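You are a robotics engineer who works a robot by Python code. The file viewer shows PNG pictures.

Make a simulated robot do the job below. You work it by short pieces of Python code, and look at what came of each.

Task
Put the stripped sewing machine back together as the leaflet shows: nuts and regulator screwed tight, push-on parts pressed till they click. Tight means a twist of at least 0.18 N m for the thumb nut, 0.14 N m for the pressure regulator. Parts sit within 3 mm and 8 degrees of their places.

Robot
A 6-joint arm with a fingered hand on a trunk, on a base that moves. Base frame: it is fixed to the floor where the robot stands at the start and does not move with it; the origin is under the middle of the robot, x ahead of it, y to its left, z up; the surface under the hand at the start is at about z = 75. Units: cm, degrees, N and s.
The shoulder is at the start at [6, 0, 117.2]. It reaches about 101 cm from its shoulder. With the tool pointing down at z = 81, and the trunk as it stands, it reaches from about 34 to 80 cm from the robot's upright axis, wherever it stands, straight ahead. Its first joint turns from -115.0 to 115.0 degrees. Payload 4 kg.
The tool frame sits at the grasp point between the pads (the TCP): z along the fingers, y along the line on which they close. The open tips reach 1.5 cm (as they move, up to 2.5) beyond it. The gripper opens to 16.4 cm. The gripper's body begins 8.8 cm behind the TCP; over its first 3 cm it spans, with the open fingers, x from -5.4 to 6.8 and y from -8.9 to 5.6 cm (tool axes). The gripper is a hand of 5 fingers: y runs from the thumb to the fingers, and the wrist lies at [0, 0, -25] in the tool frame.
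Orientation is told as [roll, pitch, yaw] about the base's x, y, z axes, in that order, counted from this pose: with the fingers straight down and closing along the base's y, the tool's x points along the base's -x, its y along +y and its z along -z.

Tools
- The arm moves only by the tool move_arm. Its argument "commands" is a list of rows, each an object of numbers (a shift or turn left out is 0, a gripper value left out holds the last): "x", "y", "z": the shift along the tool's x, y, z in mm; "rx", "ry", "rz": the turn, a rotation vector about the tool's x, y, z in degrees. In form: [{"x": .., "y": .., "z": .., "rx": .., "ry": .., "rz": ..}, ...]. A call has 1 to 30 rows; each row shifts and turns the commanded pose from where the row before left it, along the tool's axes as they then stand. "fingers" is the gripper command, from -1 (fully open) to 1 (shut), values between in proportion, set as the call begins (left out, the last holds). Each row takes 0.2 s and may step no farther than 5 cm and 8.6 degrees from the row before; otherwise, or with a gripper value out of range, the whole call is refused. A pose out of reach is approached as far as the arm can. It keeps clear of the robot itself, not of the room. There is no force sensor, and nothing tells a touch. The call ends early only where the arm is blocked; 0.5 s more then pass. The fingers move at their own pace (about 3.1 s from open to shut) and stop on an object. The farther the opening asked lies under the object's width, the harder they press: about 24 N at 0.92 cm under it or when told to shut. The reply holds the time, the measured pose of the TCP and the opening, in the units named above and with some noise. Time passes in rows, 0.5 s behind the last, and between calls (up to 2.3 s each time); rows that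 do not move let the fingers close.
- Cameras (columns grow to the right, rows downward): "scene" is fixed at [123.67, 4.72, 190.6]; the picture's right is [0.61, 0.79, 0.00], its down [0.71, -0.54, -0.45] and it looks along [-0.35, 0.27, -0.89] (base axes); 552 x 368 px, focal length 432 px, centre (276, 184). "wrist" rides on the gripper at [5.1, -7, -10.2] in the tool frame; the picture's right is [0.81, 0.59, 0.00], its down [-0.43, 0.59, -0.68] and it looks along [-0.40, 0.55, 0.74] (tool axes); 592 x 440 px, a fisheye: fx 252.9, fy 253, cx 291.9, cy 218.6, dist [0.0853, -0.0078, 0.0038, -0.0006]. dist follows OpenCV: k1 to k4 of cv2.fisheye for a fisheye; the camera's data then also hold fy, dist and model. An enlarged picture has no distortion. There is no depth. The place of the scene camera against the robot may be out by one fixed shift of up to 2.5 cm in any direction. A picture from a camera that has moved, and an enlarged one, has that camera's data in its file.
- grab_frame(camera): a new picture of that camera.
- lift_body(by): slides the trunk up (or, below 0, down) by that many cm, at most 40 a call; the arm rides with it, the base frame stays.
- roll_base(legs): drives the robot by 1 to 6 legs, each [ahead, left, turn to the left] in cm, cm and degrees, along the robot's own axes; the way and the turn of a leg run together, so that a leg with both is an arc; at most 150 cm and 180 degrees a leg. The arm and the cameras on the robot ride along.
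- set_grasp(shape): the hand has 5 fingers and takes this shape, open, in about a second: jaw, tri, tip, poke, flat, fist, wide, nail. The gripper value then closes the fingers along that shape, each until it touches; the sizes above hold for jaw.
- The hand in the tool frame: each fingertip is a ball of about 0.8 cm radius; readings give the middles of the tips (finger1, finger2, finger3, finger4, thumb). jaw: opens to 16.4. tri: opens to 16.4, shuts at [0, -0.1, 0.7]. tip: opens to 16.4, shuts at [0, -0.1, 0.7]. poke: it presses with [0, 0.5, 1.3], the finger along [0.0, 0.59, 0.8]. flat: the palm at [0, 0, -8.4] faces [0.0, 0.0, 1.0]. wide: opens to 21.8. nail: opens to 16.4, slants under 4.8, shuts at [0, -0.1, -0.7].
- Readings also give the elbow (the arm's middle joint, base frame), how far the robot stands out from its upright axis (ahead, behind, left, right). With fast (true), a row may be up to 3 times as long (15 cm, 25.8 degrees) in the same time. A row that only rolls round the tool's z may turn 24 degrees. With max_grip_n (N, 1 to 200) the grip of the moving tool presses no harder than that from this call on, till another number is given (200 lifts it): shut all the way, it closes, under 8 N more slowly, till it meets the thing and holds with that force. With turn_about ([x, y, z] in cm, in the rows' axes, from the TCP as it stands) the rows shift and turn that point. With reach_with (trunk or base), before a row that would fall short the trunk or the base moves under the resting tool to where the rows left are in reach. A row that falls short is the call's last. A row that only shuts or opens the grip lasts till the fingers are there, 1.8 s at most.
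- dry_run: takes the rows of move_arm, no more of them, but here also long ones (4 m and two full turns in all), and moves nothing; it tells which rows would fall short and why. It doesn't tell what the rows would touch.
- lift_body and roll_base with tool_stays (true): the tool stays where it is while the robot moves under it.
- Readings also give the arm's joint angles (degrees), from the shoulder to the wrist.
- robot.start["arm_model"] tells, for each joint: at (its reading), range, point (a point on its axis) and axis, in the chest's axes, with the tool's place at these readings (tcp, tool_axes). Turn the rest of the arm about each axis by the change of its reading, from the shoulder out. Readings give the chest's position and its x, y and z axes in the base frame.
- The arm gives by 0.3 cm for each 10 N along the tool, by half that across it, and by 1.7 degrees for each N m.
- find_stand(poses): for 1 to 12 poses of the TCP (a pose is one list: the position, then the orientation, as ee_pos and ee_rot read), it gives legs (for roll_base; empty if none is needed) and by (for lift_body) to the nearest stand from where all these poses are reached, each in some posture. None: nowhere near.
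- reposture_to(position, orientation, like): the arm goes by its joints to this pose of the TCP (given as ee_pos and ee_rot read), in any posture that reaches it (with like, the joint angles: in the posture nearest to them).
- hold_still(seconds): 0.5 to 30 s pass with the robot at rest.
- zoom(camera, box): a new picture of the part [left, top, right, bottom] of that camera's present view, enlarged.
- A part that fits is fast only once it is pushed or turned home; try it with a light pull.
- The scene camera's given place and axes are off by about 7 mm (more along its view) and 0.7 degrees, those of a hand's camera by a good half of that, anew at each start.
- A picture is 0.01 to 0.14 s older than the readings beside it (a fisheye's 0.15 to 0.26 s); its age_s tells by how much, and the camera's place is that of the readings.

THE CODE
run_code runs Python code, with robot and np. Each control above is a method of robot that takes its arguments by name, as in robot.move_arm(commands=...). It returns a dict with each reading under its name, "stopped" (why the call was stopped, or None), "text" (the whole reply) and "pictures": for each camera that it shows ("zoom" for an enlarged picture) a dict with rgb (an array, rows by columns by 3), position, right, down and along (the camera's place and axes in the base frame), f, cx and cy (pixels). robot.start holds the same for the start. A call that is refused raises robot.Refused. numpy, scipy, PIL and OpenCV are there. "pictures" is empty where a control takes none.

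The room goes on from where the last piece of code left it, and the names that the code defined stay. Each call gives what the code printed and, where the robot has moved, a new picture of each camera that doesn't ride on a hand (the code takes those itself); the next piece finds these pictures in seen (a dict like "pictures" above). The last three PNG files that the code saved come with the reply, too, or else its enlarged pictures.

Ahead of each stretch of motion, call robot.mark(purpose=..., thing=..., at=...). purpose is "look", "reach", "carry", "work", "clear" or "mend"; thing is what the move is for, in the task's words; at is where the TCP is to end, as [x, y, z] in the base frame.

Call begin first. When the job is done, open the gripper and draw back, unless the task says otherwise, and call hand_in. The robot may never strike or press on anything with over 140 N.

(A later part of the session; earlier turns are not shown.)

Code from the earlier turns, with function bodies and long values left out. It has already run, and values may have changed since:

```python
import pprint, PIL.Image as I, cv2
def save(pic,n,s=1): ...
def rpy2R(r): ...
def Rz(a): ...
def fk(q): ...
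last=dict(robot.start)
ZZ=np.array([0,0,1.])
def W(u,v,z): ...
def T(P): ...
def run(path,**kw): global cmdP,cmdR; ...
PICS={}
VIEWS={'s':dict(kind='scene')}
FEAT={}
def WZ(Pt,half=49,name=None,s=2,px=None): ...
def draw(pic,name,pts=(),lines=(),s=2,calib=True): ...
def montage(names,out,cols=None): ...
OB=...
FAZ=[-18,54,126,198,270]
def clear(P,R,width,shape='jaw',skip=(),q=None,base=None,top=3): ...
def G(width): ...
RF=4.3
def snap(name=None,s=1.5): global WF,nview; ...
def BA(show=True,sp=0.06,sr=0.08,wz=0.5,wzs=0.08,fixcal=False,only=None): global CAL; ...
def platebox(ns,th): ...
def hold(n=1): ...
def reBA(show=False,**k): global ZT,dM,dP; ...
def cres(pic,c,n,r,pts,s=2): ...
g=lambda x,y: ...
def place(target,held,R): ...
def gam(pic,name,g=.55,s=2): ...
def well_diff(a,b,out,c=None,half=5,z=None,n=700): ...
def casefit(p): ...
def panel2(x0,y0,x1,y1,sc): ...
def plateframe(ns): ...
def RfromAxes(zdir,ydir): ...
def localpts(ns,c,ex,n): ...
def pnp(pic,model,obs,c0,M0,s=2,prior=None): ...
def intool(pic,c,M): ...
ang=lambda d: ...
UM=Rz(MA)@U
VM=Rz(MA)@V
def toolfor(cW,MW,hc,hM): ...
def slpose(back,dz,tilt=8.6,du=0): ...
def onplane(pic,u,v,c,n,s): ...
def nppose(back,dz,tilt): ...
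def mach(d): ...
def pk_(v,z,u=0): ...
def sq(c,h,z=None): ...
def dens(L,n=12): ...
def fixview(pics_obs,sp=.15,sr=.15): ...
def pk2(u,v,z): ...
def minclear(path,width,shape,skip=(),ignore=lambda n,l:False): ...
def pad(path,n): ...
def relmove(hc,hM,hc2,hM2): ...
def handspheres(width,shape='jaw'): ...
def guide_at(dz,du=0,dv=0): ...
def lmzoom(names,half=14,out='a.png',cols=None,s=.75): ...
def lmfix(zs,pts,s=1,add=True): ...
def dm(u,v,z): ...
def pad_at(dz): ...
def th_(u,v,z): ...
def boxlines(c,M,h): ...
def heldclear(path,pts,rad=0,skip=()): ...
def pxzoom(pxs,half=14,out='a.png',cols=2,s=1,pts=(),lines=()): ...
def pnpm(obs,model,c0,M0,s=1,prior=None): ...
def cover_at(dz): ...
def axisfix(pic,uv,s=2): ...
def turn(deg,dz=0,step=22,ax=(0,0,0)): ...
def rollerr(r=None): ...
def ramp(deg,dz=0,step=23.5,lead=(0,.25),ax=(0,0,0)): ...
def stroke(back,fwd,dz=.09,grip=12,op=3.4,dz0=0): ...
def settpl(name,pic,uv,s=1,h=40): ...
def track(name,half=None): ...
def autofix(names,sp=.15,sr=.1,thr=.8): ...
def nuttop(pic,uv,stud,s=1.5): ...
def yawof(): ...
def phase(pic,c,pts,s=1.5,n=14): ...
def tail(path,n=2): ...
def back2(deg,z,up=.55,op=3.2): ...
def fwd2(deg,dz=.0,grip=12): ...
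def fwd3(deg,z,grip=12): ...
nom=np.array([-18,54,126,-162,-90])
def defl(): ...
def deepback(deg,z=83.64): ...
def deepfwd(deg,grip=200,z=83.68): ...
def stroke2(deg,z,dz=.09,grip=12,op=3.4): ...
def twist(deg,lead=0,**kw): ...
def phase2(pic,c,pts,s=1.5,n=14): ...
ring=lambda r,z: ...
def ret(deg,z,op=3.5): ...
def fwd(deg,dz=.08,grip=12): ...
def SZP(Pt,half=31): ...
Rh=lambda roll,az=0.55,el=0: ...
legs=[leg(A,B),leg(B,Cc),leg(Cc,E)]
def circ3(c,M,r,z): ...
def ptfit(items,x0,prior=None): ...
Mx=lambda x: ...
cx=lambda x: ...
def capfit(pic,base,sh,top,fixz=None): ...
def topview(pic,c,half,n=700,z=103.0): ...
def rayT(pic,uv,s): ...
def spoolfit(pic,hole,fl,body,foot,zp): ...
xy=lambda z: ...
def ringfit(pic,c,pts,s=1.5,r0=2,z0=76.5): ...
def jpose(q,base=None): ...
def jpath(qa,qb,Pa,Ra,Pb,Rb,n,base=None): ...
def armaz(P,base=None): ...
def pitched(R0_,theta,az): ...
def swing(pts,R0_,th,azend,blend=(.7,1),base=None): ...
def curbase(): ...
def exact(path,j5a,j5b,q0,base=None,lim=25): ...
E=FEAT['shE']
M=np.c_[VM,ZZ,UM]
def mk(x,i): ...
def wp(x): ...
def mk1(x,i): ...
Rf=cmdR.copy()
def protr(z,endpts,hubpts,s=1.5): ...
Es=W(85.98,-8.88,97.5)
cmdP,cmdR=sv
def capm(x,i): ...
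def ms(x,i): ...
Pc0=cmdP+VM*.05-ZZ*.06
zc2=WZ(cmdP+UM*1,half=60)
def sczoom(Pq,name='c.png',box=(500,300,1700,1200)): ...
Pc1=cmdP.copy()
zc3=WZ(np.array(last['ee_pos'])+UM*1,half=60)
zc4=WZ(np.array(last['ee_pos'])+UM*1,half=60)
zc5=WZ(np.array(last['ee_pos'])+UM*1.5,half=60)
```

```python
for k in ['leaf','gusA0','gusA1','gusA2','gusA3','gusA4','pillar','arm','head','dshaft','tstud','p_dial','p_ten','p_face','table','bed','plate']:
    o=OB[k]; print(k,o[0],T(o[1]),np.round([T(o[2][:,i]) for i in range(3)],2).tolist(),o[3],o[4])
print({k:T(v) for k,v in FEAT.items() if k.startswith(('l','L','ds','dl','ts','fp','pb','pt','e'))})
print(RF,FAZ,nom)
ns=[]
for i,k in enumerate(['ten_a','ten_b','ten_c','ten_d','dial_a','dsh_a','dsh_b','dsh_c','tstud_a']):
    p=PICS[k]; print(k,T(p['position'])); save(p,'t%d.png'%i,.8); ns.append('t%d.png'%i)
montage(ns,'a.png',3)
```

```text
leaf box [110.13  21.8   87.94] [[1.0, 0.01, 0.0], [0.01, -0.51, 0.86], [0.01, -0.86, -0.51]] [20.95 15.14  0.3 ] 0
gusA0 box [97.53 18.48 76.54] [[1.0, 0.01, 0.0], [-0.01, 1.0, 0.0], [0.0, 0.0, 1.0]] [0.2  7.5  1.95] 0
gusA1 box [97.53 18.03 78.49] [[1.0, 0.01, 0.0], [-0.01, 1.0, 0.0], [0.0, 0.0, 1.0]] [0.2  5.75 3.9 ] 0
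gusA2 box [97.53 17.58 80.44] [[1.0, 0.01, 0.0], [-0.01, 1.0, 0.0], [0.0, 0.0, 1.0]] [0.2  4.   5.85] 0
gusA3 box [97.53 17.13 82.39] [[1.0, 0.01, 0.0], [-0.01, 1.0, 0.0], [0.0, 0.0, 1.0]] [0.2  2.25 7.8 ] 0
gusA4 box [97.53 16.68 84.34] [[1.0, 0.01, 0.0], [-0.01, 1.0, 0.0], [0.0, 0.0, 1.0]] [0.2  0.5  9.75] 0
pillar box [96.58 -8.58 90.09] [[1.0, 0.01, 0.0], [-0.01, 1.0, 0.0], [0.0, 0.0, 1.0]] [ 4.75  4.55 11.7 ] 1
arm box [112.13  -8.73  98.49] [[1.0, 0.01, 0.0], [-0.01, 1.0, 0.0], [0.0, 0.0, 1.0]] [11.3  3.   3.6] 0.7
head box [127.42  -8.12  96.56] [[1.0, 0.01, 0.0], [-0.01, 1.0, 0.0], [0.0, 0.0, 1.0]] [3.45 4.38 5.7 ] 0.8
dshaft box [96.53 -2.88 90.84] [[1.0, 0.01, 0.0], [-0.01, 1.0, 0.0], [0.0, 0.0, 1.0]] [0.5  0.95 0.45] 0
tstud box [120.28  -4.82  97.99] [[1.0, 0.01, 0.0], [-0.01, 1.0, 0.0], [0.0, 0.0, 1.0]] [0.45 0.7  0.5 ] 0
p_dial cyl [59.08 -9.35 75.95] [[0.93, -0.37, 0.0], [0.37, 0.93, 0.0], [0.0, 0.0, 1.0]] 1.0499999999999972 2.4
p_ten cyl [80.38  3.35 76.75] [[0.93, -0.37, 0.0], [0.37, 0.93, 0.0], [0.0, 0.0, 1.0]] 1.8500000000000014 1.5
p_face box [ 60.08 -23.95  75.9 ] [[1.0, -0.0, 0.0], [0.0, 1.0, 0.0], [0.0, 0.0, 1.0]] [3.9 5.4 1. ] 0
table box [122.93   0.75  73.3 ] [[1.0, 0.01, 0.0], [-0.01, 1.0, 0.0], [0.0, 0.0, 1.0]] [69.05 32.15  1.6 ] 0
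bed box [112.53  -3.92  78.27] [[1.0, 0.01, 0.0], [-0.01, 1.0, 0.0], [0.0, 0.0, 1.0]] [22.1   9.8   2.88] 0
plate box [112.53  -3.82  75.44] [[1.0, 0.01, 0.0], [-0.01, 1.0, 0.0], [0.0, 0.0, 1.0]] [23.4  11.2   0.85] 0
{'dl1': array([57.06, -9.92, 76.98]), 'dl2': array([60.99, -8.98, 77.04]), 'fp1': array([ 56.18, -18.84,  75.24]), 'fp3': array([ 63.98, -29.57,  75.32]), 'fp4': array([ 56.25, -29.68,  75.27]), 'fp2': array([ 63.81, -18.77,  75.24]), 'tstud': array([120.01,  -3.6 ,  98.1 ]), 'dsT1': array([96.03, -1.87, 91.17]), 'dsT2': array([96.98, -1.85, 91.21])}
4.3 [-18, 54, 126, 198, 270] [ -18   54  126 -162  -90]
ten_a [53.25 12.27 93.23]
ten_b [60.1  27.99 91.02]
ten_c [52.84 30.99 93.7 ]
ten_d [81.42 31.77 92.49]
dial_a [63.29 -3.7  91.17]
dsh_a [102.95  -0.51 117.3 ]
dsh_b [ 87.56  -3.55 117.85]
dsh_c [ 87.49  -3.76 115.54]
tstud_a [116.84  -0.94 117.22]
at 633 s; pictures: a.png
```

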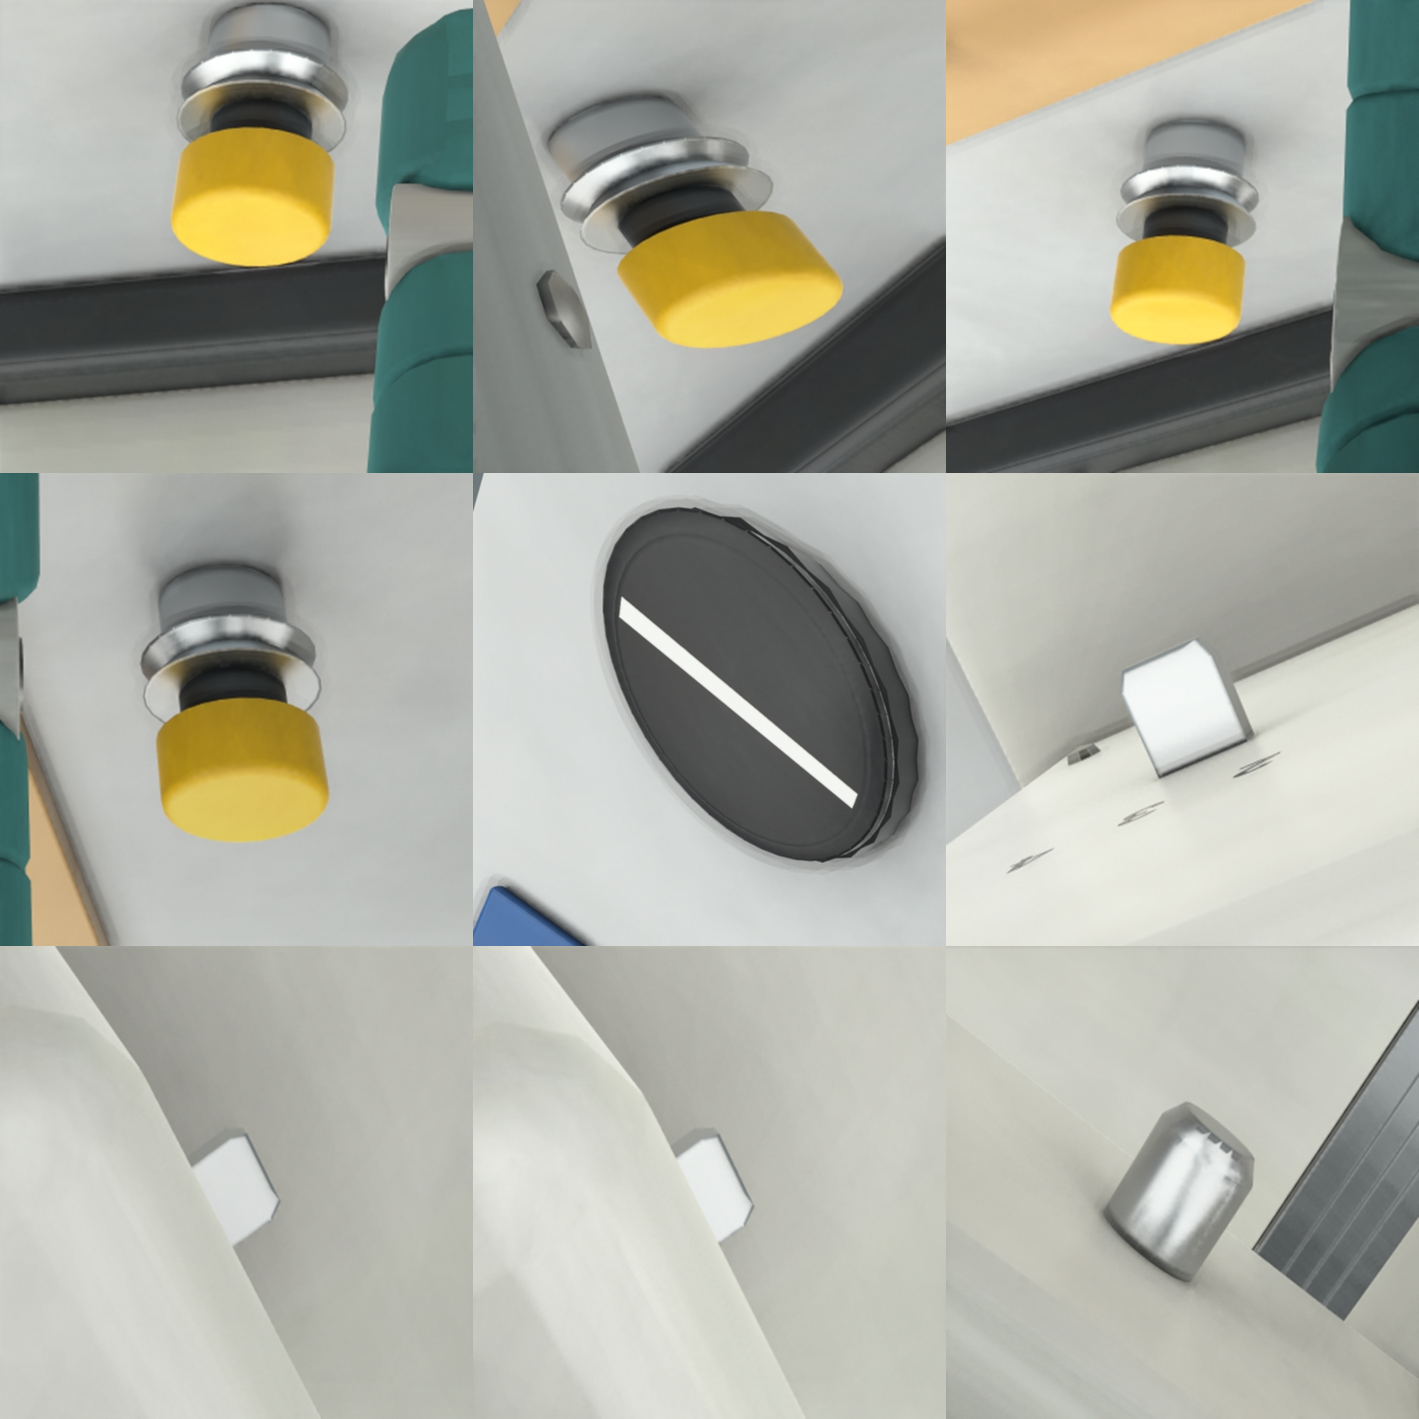

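```python
Sp,lab=handspheres(2.6,'jaw')
for l in ('palm','flange','wrist','cam'):
    print(l,np.round(Sp[[i for i,x in enumerate(lab) if x==l]],1).tolist())
Pt=np.array(last['ee_pos']); Rt=rpy2R(last['ee_rot'])
z=SZP(Pt-UM*16,40)
L_=[circ3(Pt,Rt,r_,z_) for r_,z_ in [(5.6,-9),(5.6,-13.5),(3.5,-17),(3.5,-20),(4.1,-25)]]
draw(z,'a.png',lines=L_,s=3)
save(z,'b.png',3)
```

```text
palm [[3.7, 0.0, -10.3, 1.9], [2.4, 0.0, -12.6, 2.0], [3.5, 1.1, -10.3, 1.9], [2.3, 0.7, -12.6, 2.0], [3.0, 2.2, -10.3, 1.9], [1.9, 1.4, -12.6, 2.0], [2.2, 3.0, -10.3, 1.9], [1.4, 1.9, -12.6, 2.0], [1.1, 3.5, -10.3, 1.9], [0.7, 2.3, -12.6, 2.0], [0.0, 3.7, -10.3, 1.9], [0.0, 2.4, -12.6, 2.0], [-1.1, 3.5, -10.3, 1.9], [-0.7, 2.3, -12.6, 2.0], [-2.2, 3.0, -10.3, 1.9], [-1.4, 1.9, -12.6, 2.0], [-3.0, 2.2, -10.3, 1.9], [-1.9, 1.4, -12.6, 2.0], [-3.5, 1.1, -10.3, 1.9], [-2.3, 0.7, -12.6, 2.0], [-3.7, 0.0, -10.3, 1.9], [-2.4, 0.0, -12.6, 2.0], [-3.5, -1.1, -10.3, 1.9], [-2.3, -0.7, -12.6, 2.0], [-3.0, -2.2, -10.3, 1.9], [-1.9, -1.4, -12.6, 2.0], [-2.2, -3.0, -10.3, 1.9], [-1.4, -1.9, -12.6, 2.0], [-1.1, -3.5, -10.3, 1.9], [-0.7, -2.3, -12.6, 2.0], [-0.0, -3.7, -10.3, 1.9], [-0.0, -2.4, -12.6, 2.0], [1.1, -3.5, -10.3, 1.9], [0.7, -2.3, -12.6, 2.0], [2.2, -3.0, -10.3, 1.9], [1.4, -1.9, -12.6, 2.0], [3.0, -2.2, -10.3, 1.9], [1.9, -1.4, -12.6, 2.0], [3.5, -1.1, -10.3, 1.9], [2.3, -0.7, -12.6, 2.0]]
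flange [[0.0, 0.0, -15.0, 3.1], [0.0, 0.0, -17.0, 3.1]]
wrist [[0.0, 0.0, -20.5, 3.8], [0.0, 0.0, -25.0, 4.5]]
cam [[5.3, -7.2, -10.6, 2.2], [2.7, -3.7, -13.9, 1.2], [3.6, -5.0, -13.0, 1.2]]
at 633 s; pictures: a.png, b.png
```

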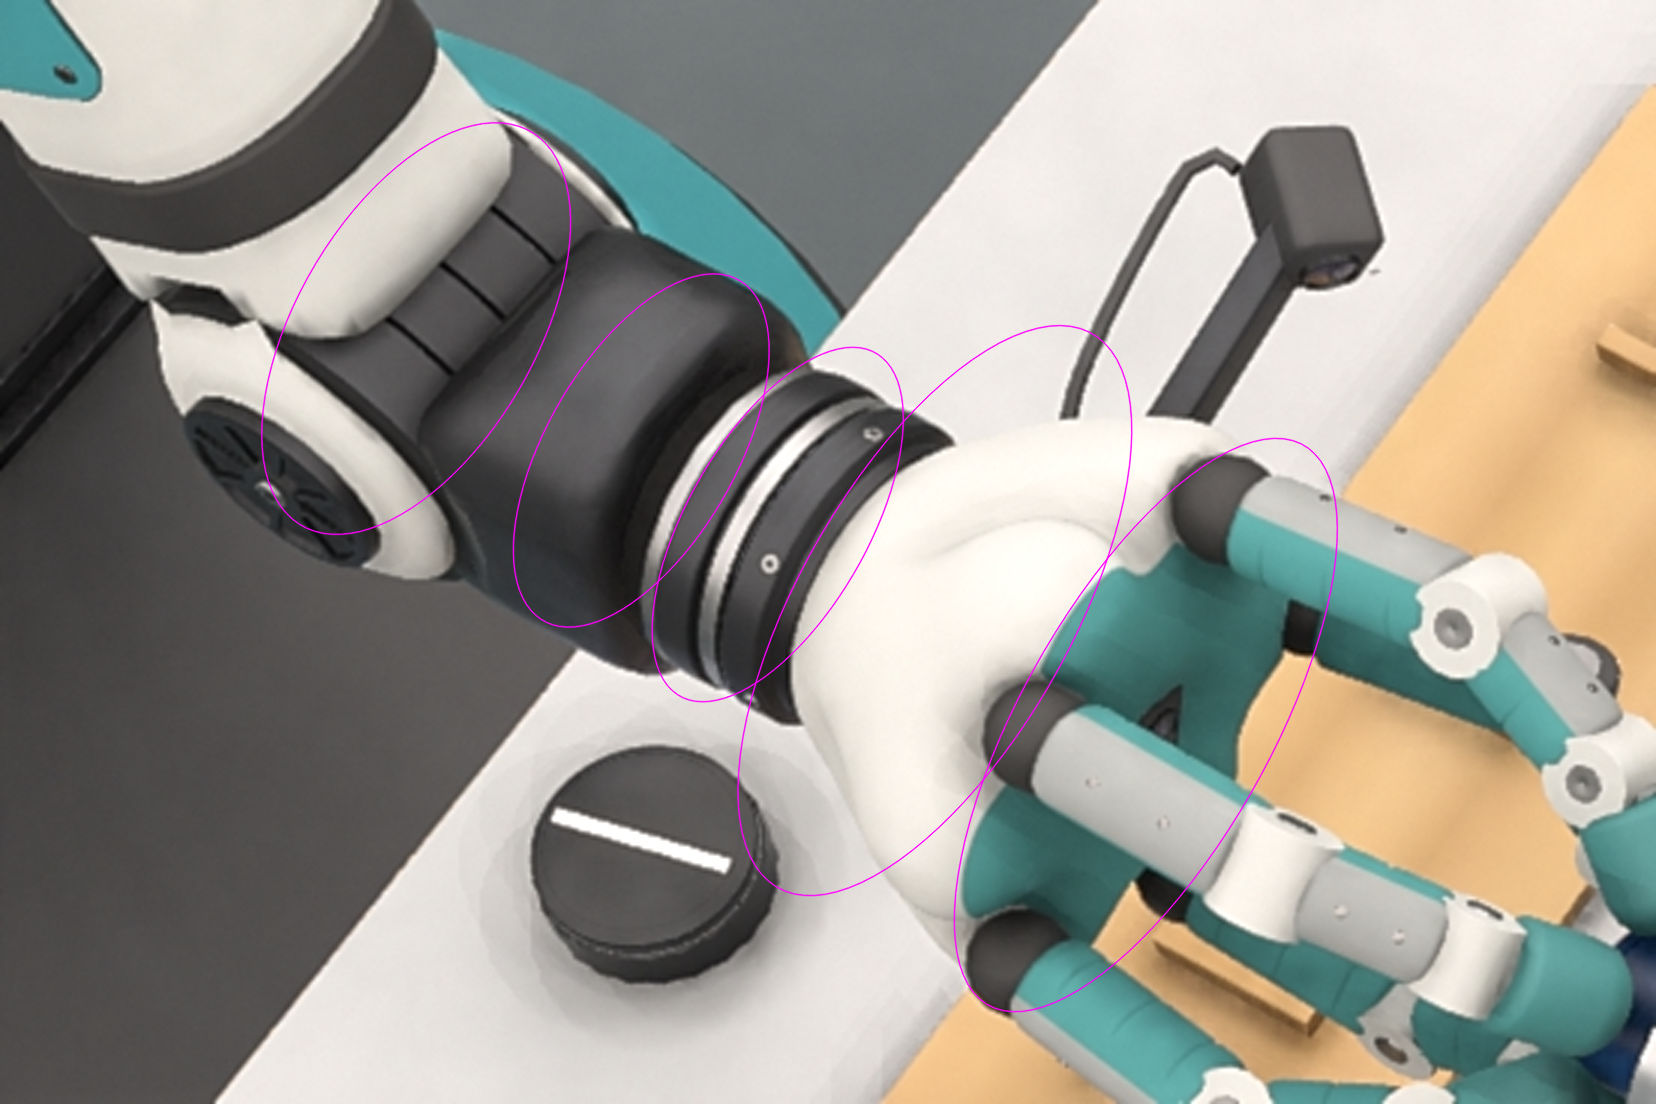

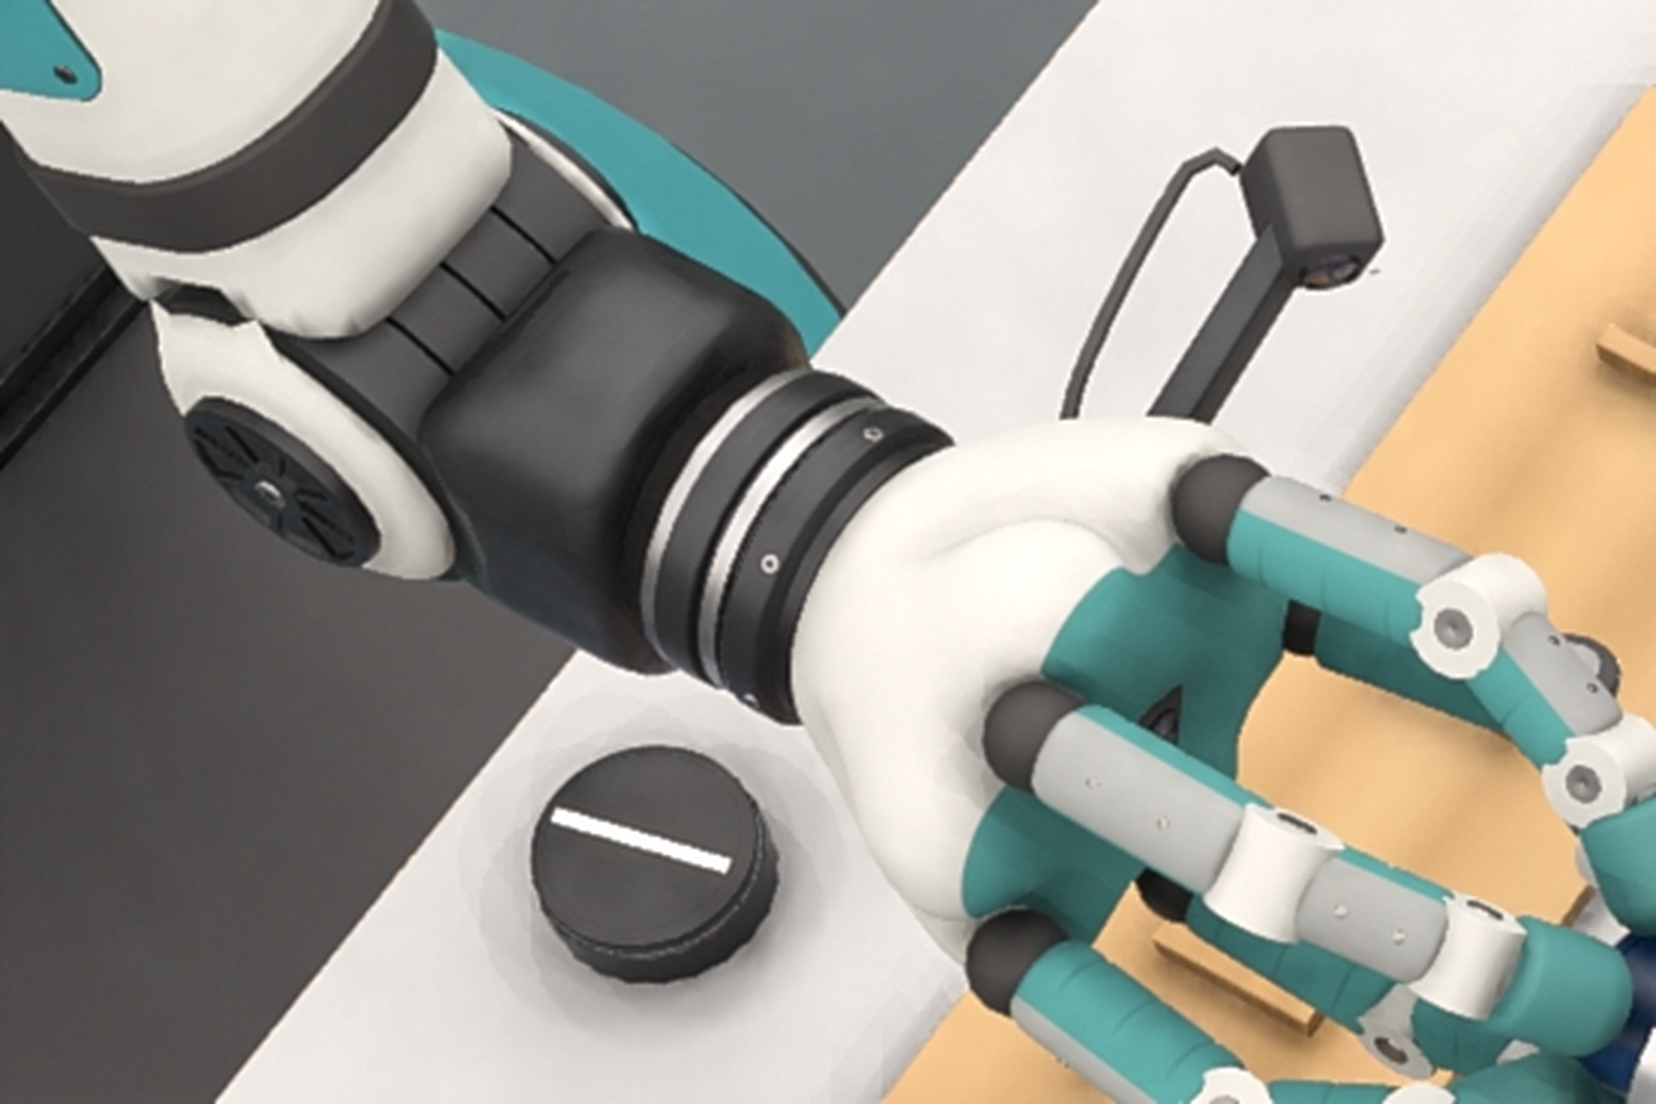

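```python
_hs4=handspheres
def handspheres(width,shape='jaw'):
    Sp,lab=_hs4(width,shape); ex=np.array([[0,0,-19,3.8],[0,0,-22.5,4.2],[0,0,-16,3.1]])
    return np.r_[Sp,ex],list(lab)+['wrist','wrist','flange']
OB['wcap']=('cyl',Es+UM*(1.18-.85),M.copy(),.85,1.5); OB.pop('p_cap',None)
def slant(a,lean,alpha,lowaz):
    """tool frame whose z is the insertion direction a leant by alpha toward lean; the tool's azimuth lowaz is the side nearest to the seat"""
    al=np.radians(alpha); z=a*np.cos(al)+lean*np.sin(al); e1=a*np.sin(al)-lean*np.cos(al)
    return np.c_[e1,np.cross(z,e1),z]@Rz(-lowaz)
Dend=W(96.5,-1.85,90.72); Dseat=Dend-VM*1.15
def dialtool(cin,a,lean,alpha,h0=1.4):
    R=slant(a,lean,alpha,-18); return cin-a*h0-R@np.array([.99*np.cos(np.radians(-18)),.99*np.sin(np.radians(-18)),.65]),R
for al in (30,32,34,36,38,40):
    o=[]
    for d in (0,1.5,4,7):
        P_,R_=dialtool(Dseat+VM*d,-VM,UM,al); o.append(clear(P_,R_,4.8,'tri+',skip=('dshaft',),top=3))
    print(al,T(dialtool(Dseat,-VM,UM,al)[0]),o[0],o[1][:2],o[2][:1],o[3][:1])
Kend=FEAT['tstud'].copy(); Kseat=Kend-VM*1.05
def knobtool(cin,a,lean,alpha,h0=3.2,low=-54):
    R=slant(a,lean,alpha,low); return cin-a*h0-R[:,2]*.65,R
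for al in (24,26,28,30,32,35):
    o=[]
    for d in (0,1.5,4,7):
        P_,R_=knobtool(Kseat+VM*d,-VM,-ZZ,al); o.append(clear(P_,R_,2.6,'jaw',skip=('tstud',),top=2))
    print(al,o)
print({k:v for k,v in last.items() if k not in('pictures','text')})
```

```text
30 [97.02 -0.54 90.72] [(-0.5, 'leaf', 'wrist'), (0.4, 'pillar', 'nail'), (2.8, 'bed', 'f2')] [(-1.1, 'leaf', 'wrist'), (0.9, 'pillar', 'tip1')] [(-1.9, 'leaf', 'wrist')] [(-3.0, 'leaf', 'flange')]
32 [96.98 -0.52 90.72] [(0.2, 'leaf', 'wrist'), (0.4, 'pillar', 'nail'), (2.8, 'bed', 'f2')] [(-0.5, 'leaf', 'wrist'), (0.7, 'pillar', 'tip1')] [(-1.3, 'leaf', 'wrist')] [(-2.6, 'leaf', 'flange')]
34 [96.94 -0.5  90.72] [(0.4, 'pillar', 'nail'), (1.0, 'leaf', 'wrist'), (2.7, 'wheel', 'tip1')] [(0.1, 'leaf', 'wrist'), (0.6, 'pillar', 'tip1')] [(-0.7, 'leaf', 'wrist')] [(-2.1, 'leaf', 'flange')]
36 [96.91 -0.49 90.72] [(0.4, 'pillar', 'tip1'), (1.7, 'leaf', 'wrist'), (2.6, 'wheel', 'tip1')] [(0.4, 'pillar', 'tip1'), (0.8, 'leaf', 'wrist')] [(-0.1, 'leaf', 'wrist')] [(-1.5, 'leaf', 'flange')]
38 [96.87 -0.47 90.72] [(0.3, 'pillar', 'tip1'), (2.3, 'leaf', 'wrist'), (2.5, 'wheel', 'tip1')] [(0.2, 'pillar', 'tip1'), (1.5, 'leaf', 'wrist')] [(0.5, 'leaf', 'wrist')] [(-1.0, 'leaf', 'flange')]
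40 [96.83 -0.46 90.72] [(0.1, 'pillar', 'tip1'), (2.5, 'wheel', 'tip1'), (2.8, 'bed', 'f2')] [(0.1, 'pillar', 'tip1'), (2.1, 'leaf', 'wrist')] [(0.4, 'pillar', 'tip1')] [(-0.8, 'leaf', 'palm')]
24 [[(0.4, 'leaf', 'palm'), (1.2, 'head', 'f5')], [(-1.0, 'leaf', 'palm'), (2.4, 'head', 'f5')], [(-1.3, 'leaf', 'palm'), (4.1, 'gusB4', 'palm')], [(-1.2, 'leaf', 'f3'), (3.1, 'gusB4', 'f3')]]
26 [[(0.6, 'leaf', 'palm'), (1.1, 'head', 'f5')], [(-0.7, 'leaf', 'palm'), (2.3, 'head', 'f5')], [(-1.3, 'leaf', 'palm'), (4.4, 'gusB4', 'palm')], [(-1.0, 'leaf', 'f3'), (3.2, 'gusB4', 'f3')]]
28 [[(1.0, 'head', 'f5'), (1.0, 'leaf', 'palm')], [(-0.2, 'leaf', 'palm'), (2.3, 'head', 'f5')], [(-1.5, 'leaf', 'palm'), (4.5, 'head', 'f5')], [(-0.9, 'leaf', 'f3'), (3.4, 'gusB4', 'f3')]]
30 [[(0.9, 'head', 'f5'), (1.3, 'leaf', 'palm')], [(0.2, 'leaf', 'palm'), (2.2, 'head', 'f5')], [(-1.6, 'leaf', 'palm'), (4.4, 'head', 'f5')], [(-0.7, 'leaf', 'f3'), (3.6, 'gusB4', 'f3')]]
32 [[(0.8, 'head', 'f5'), (1.7, 'arm', 'nail')], [(0.7, 'leaf', 'palm'), (2.1, 'head', 'f5')], [(-1.7, 'leaf', 'palm'), (4.3, 'head', 'f5')], [(-0.9, 'leaf', 'f3'), (3.7, 'gusB4', 'f3')]]
35 [[(0.7, 'head', 'f5'), (1.6, 'arm', 'f5')], [(1.0, 'leaf', 'palm'), (1.9, 'head', 'f5')], [(-1.3, 'leaf', 'palm'), (4.2, 'head', 'f5')], [(-1.1, 'leaf', 'f3'), (3.9, 'gusB4', 'f3')]]
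{'stopped': None, 'time': 632.9, 'ee_pos': [82.17, 23.27, 97.61], 'ee_rot': [89.2, 66.7, -68.5], 'width': 2.57, 'shape': 'jaw', 'fingertips': [[1.94, -0.62, 0.66], [1.16, 1.79, 0.65], [-1.32, 1.79, 0.76], [-2.13, -0.72, 0.66], [0.02, -2.14, 0.61]], 'joint angles': [8.7, 32.5, 0.0, 120.3, -10.6, -63.0, 71.5], 'elbow': [37.55, 9.0, 132.36], "joints allow a turn about the tool's z of": [100.0, -240.0], 'trunk travel left (down, up)': [-57.1, 41.9], 'robot x, y, heading': [10.33, 1.81, 21.3], 'stands out': [76.8, 33.1, 31.4, 30.8], 'chest position': [10.4, 1.72, 104.35], 'chest axes': [[0.9305, 0.3663, -0.0019], [-0.3663, 0.9305, -0.0005], [0.0015, 0.0011, 1.0]]}
at 633 s; pictures: none, as the robot has not moved
```

```python
for k,v in VIEWS.items():
    if 'tips' in v:
        t=v['tips']; r_=np.hypot(t[:,0],t[:,1])
        if r_[0]>r_[1]+2: print(k,np.round(r_,1),np.round(t[:,2],1),end=' | ')
print()
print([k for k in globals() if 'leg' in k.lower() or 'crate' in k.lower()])
dc=W(59.03,-9.45,74.9)
zd=SZP(dc+ZZ,31); im=I.fromarray(zd['rgb'].astype(np.uint8)).resize((552*4,368*4),I.BICUBIC)
draw(zd,'a.png',lines=[circ3(dc,np.eye(3),2.4,0),circ3(dc,np.eye(3),2.4,2.1)],pts=['dl1','dl2'],s=2.5)
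save(PICS['dial_a'],'b.png',2)
save(PICS['ten_d'],'t0.png',1.5); save(PICS['ten_a'],'t1.png',1.5); montage(['t0.png','t1.png'],'c.png',2)
```

```text
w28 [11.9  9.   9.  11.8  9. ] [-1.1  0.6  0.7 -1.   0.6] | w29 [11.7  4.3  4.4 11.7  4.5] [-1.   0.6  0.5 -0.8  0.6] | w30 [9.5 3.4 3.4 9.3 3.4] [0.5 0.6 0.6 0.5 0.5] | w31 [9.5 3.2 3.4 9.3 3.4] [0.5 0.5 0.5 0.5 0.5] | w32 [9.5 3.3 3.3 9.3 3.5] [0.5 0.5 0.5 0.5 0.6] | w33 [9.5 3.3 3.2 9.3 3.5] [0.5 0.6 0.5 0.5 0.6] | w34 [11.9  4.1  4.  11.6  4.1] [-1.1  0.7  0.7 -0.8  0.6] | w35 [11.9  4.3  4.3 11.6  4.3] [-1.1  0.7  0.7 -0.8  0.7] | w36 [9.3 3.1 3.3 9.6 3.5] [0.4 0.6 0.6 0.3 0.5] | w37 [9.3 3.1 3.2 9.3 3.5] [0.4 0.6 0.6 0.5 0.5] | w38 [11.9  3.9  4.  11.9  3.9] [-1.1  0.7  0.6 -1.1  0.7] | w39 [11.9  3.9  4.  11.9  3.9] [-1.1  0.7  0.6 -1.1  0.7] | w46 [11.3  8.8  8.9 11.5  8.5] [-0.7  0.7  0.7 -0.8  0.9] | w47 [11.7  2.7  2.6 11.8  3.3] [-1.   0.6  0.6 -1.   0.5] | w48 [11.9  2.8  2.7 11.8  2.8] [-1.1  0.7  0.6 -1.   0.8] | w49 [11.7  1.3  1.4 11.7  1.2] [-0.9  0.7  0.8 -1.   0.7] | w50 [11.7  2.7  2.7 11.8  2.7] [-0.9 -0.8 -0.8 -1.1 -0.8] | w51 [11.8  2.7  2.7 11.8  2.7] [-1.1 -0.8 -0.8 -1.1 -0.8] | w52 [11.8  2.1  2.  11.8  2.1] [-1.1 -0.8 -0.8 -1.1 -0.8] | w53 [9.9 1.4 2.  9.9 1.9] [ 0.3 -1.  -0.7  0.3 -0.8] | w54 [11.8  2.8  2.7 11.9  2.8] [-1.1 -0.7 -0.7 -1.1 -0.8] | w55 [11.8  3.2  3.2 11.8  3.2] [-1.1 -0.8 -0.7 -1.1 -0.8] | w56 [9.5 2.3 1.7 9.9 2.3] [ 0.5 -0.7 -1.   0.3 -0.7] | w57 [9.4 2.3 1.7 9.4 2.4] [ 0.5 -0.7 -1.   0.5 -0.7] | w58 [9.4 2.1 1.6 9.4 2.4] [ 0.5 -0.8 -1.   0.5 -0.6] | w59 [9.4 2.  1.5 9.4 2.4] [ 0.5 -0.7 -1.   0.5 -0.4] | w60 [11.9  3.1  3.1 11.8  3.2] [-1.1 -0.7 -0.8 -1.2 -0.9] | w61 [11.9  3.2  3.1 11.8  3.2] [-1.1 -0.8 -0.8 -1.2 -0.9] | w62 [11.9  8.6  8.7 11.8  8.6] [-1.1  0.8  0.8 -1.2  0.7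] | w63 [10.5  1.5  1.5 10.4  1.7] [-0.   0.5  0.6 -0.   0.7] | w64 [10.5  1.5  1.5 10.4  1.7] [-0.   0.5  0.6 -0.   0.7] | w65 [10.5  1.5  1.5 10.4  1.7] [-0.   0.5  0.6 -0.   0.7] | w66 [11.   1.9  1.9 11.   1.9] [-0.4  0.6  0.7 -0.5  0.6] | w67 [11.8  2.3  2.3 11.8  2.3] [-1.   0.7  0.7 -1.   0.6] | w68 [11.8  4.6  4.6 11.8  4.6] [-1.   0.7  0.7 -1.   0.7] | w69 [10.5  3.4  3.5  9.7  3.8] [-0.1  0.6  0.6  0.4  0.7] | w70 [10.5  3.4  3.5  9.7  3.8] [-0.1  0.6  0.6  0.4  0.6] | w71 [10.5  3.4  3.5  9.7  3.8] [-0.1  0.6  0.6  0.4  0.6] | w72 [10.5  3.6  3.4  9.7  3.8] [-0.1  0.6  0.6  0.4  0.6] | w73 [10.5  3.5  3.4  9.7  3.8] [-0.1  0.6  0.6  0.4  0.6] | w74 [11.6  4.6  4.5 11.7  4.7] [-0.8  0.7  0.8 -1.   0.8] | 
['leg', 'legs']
at 633 s; pictures: a.png, b.png, c.png
```

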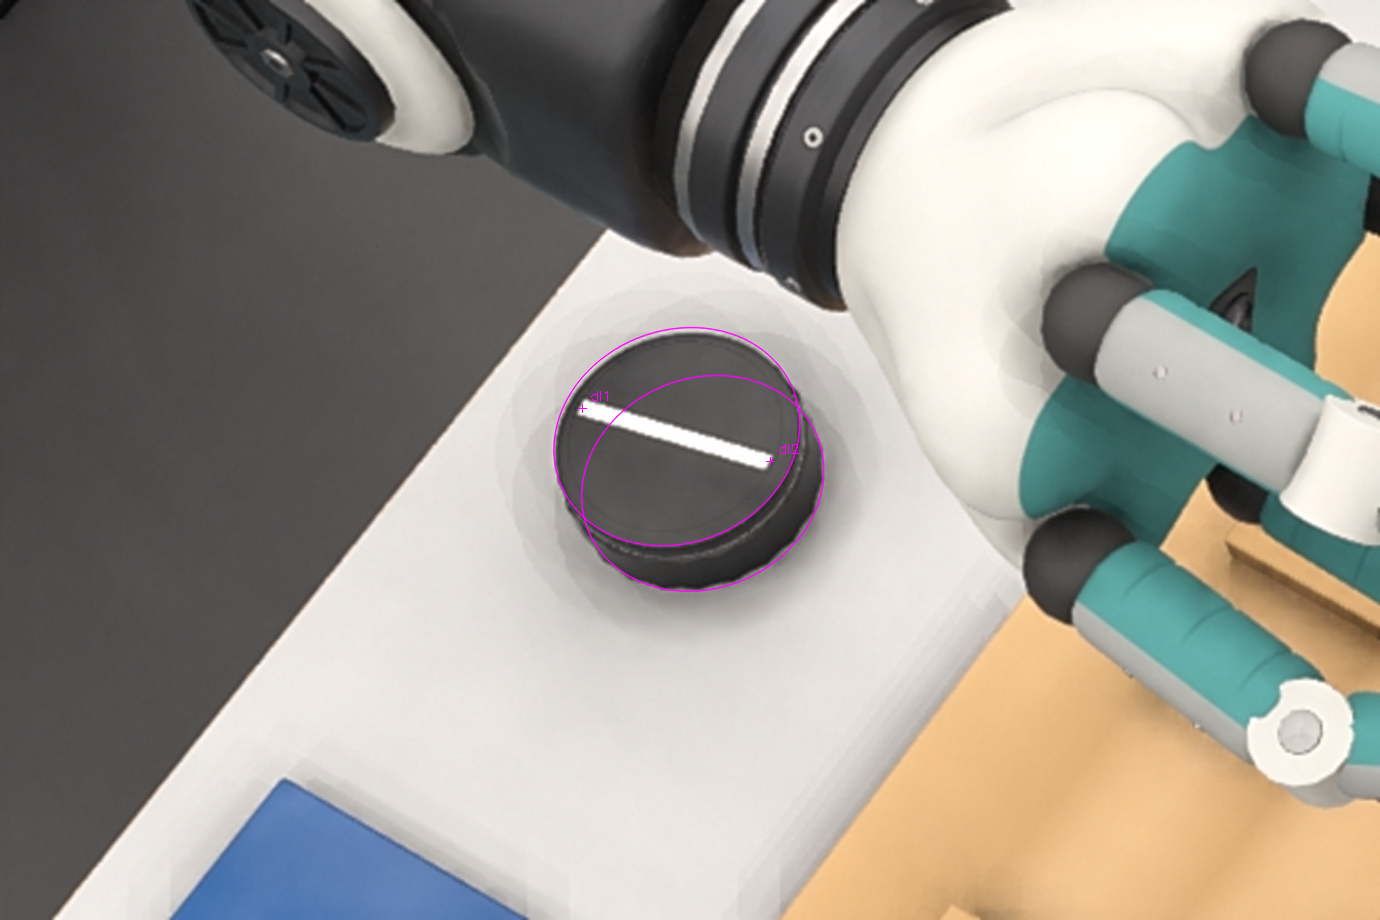

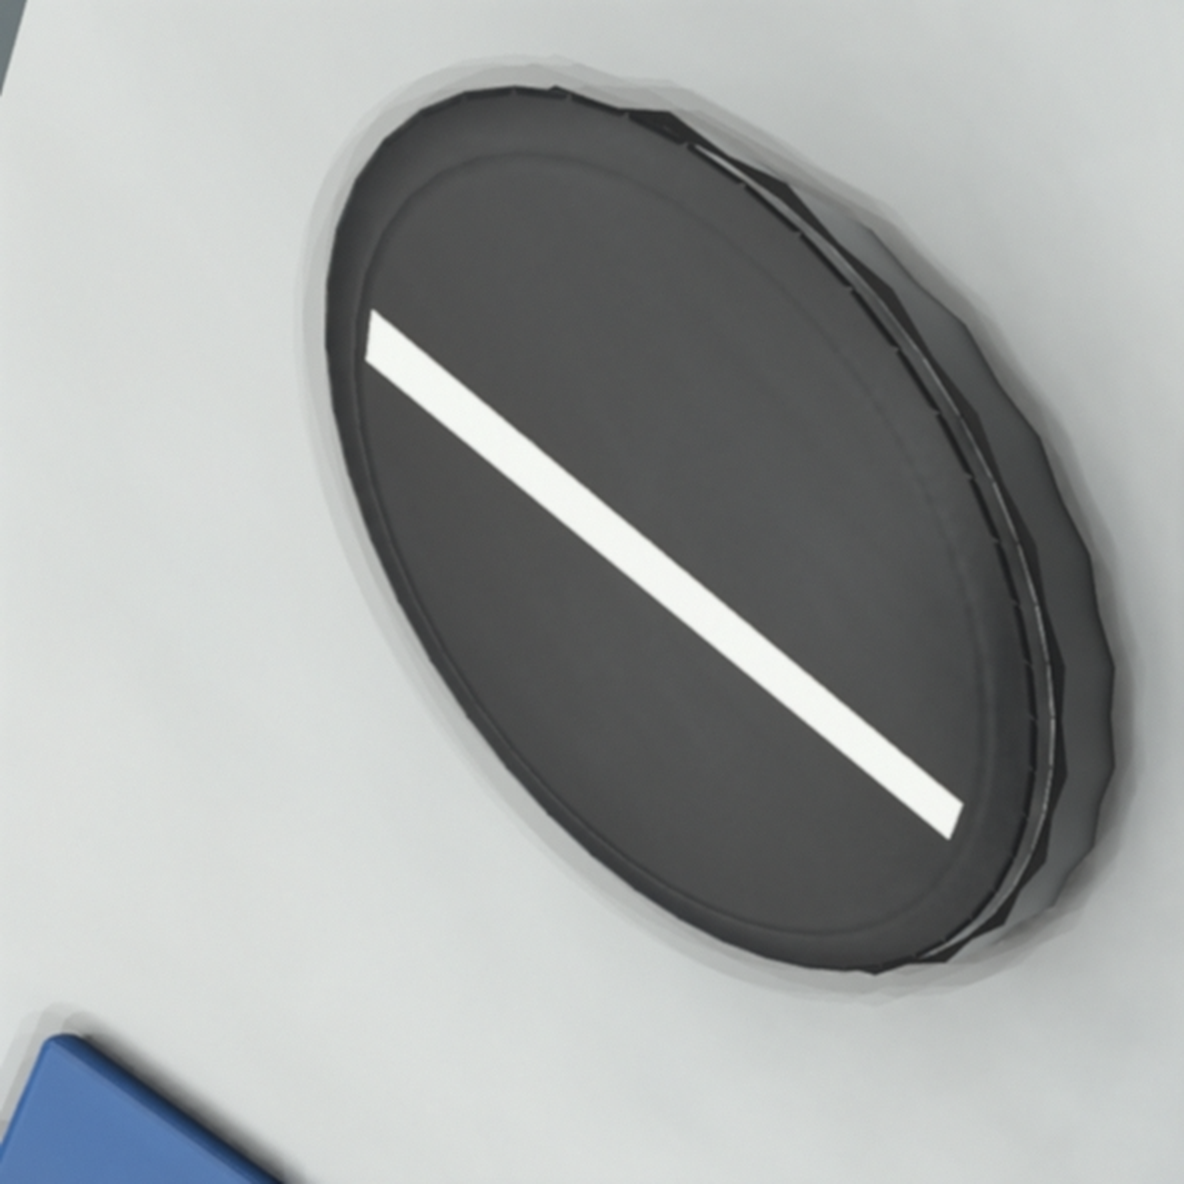

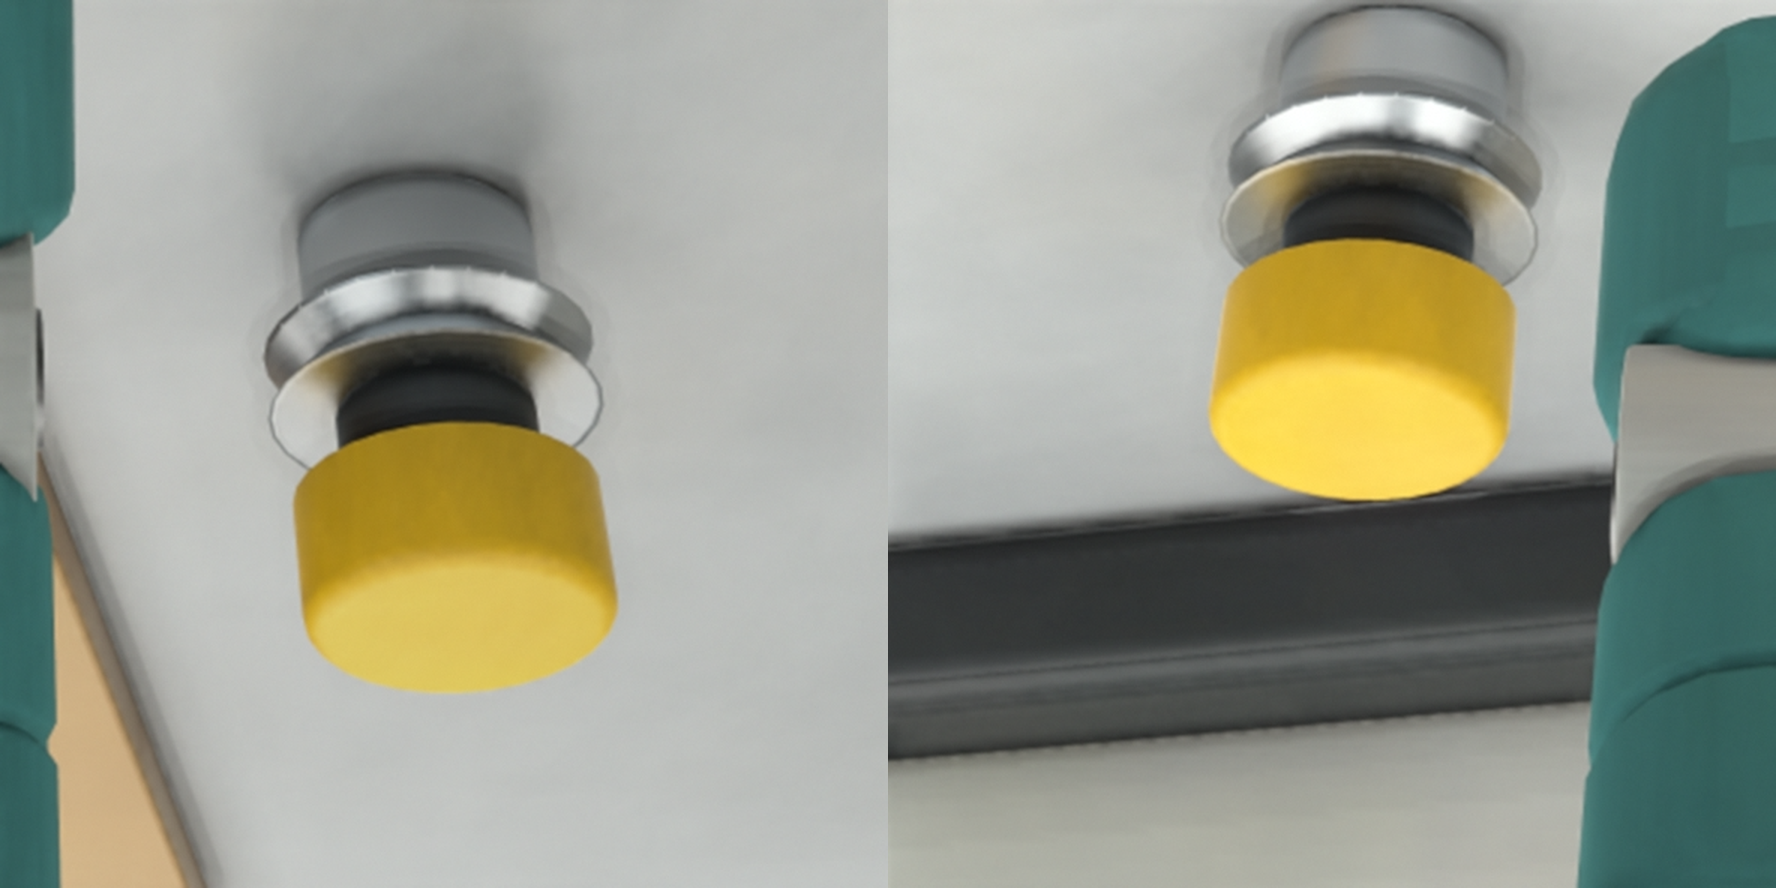

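```python
for k,v in VIEWS.items():
    if 'tips' in v:
        t=v['tips']; r_=np.hypot(t[:,0],t[:,1])
        if r_[0]<r_[1]+2 and np.ptp(r_)>.45 and r_.mean()<7: print(k,T(v['cmd'][0]),np.round(r_,1),np.round(t[:,2],1))
for k in ['w30','w36','w53','w56','w63','w66','w69','w72']: print(k,T(VIEWS[k]['cmd'][0]),VIEWS[k]['tips'].tolist())
print(legs)
ns=[]
for i,k in enumerate(['w30','w63','w69','w56']):
    if k+'_full' in PICS: save(PICS[k+'_full'],'t%d.png'%i,1.3); ns.append('t%d.png'%i)
montage(ns,'a.png',2)
```

```text
w16 [125.53   6.32  88.96] [2.5 2.6 2.5 2.5 0.1] [-2.9 -3.1 -2.8 -2.9  0.6]
w17 [127.18   2.27  79.57] [2.7 2.6 2.6 2.8 0.4] [-3.2 -3.2 -3.2 -3.2  0.3]
w18 [125.53   6.32  88.96] [2.7 2.6 2.6 2.8 0. ] [-3.1 -3.2 -3.2 -3.2  0.6]
w22 [74.3  21.37 76.96] [1.6 1.8 2.  1.8 1.6] [0.6 0.7 0.6 0.5 0.8]
w40 [127.29   4.15  83.69] [2.7 2.6 2.6 2.7 0. ] [-3.3 -3.2 -3.2 -3.2  0.6]
w41 [127.44  -0.95  82.52] [2.7 2.7 2.6 2.7 0. ] [-3.3 -3.2 -3.2 -3.2  0.6]
w42 [127.54   3.05  82.38] [2.7 2.7 2.6 2.7 0.2] [-3.3 -3.2 -3.1 -3.2  0.7]
w43 [127.53   0.35  82.38] [2.7 2.7 2.7 2.7 0.1] [-3.3 -3.1 -3.1 -3.2  0.6]
w44 [127.53  -1.07  82.49] [2.7 2.7 2.7 2.7 0. ] [-3.3 -3.2 -3.1 -3.2  0.7]
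w45 [129.2   3.6  83.4] [2.7 2.8 2.7 2.7 0. ] [-3.3 -3.1 -3.2 -3.2  0.7]
w89 [121.17  -8.47 106.73] [1.9 1.6 1.5 1.8 2.2] [0.5 0.6 0.5 0.6 0.7]
w90 [121.17  -8.47 106.73] [1.9 1.6 1.6 1.8 2.2] [0.4 0.4 0.5 0.6 0.7]
w92 [121.17  -8.47 106.67] [1.7 1.5 1.7 2.  1.8] [0.4 0.3 0.6 0.4 0.6]
w110 [117.64   1.81  83.68] [1.4 1.4 1.8 2.1 1.4] [ 0.3  0.  -0.1  0.2  0.5]
w118 [107.26  -8.58 106.82] [1.8 1.  1.5 1.3 1.3] [ 0.5 -0.4 -0.1  0.2  0.2]
w121 [107.26  -8.64 106.85] [0.9 1.1 1.8 2.1 1.8] [0.  0.2 0.7 0.1 0.6]
w134 [127.94  -8.36 106.15] [1.  1.2 1.5 1.4 1.2] [ 0.1  0.2 -0.1  0.3  0.2]
w139 [ 69.97 -27.92  76.75] [2.2 2.4 2.2 2.  1.9] [0.8 0.7 0.8 0.7 0.6]
w143 [100.27  -8.46 104.15] [2.1 2.3 2.1 1.8 1.8] [0.7 0.6 0.7 0.6 0.6]
w30 [72.25 12.66 79.24] [[9.02, -2.91, 0.51], [1.95, 2.8, 0.63], [-1.92, 2.84, 0.57], [-8.88, -2.84, 0.46], [-0.01, -3.35, 0.54]]
w36 [70.71  4.13 79.86] [[8.89, -2.88, 0.44], [1.73, 2.6, 0.6], [-1.82, 2.7, 0.59], [-9.16, -2.95, 0.33], [0.07, -3.45, 0.54]]
w53 [58.37  0.67 76.87] [[9.41, -3.1, 0.34], [0.87, 1.09, -1.01], [-1.21, 1.6, -0.7], [-9.4, -3.0, 0.31], [0.02, -1.89, -0.77]]
w56 [59.25  2.15 77.  ] [[9.03, -2.91, 0.54], [1.21, 1.93, -0.72], [-0.89, 1.42, -0.95], [-9.43, -3.01, 0.27], [-0.02, -2.3, -0.73]]
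w63 [62.14 10.72 79.62] [[9.99, -3.24, -0.02], [0.88, 1.18, 0.48], [-0.93, 1.16, 0.58], [-9.89, -3.36, -0.03], [0.08, -1.72, 0.67]]
w66 [114.14  -8.39 107.58] [[10.44, -3.39, -0.45], [1.12, 1.49, 0.62], [-1.07, 1.52, 0.66], [-10.43, -3.41, -0.46], [-0.09, -1.92, 0.64]]
w69 [70.53 -8.88 81.25] [[10.0, -3.27, -0.07], [1.98, 2.8, 0.58], [-2.02, 2.88, 0.58], [-9.17, -3.04, 0.43], [0.0, -3.78, 0.66]]
w72 [114.37  -8.11 106.62] [[10.0, -3.27, -0.07], [2.12, 2.9, 0.64], [-2.02, 2.79, 0.61], [-9.17, -3.04, 0.43], [0.01, -3.78, 0.65]]
[[-15.367007844700582, -30.901707978895608, 0.0], [-1.6119174949908216e-15, -59.69026041820608, 90.0], [7.6, -35.0, 0.0]]
at 633 s; pictures: a.png
```

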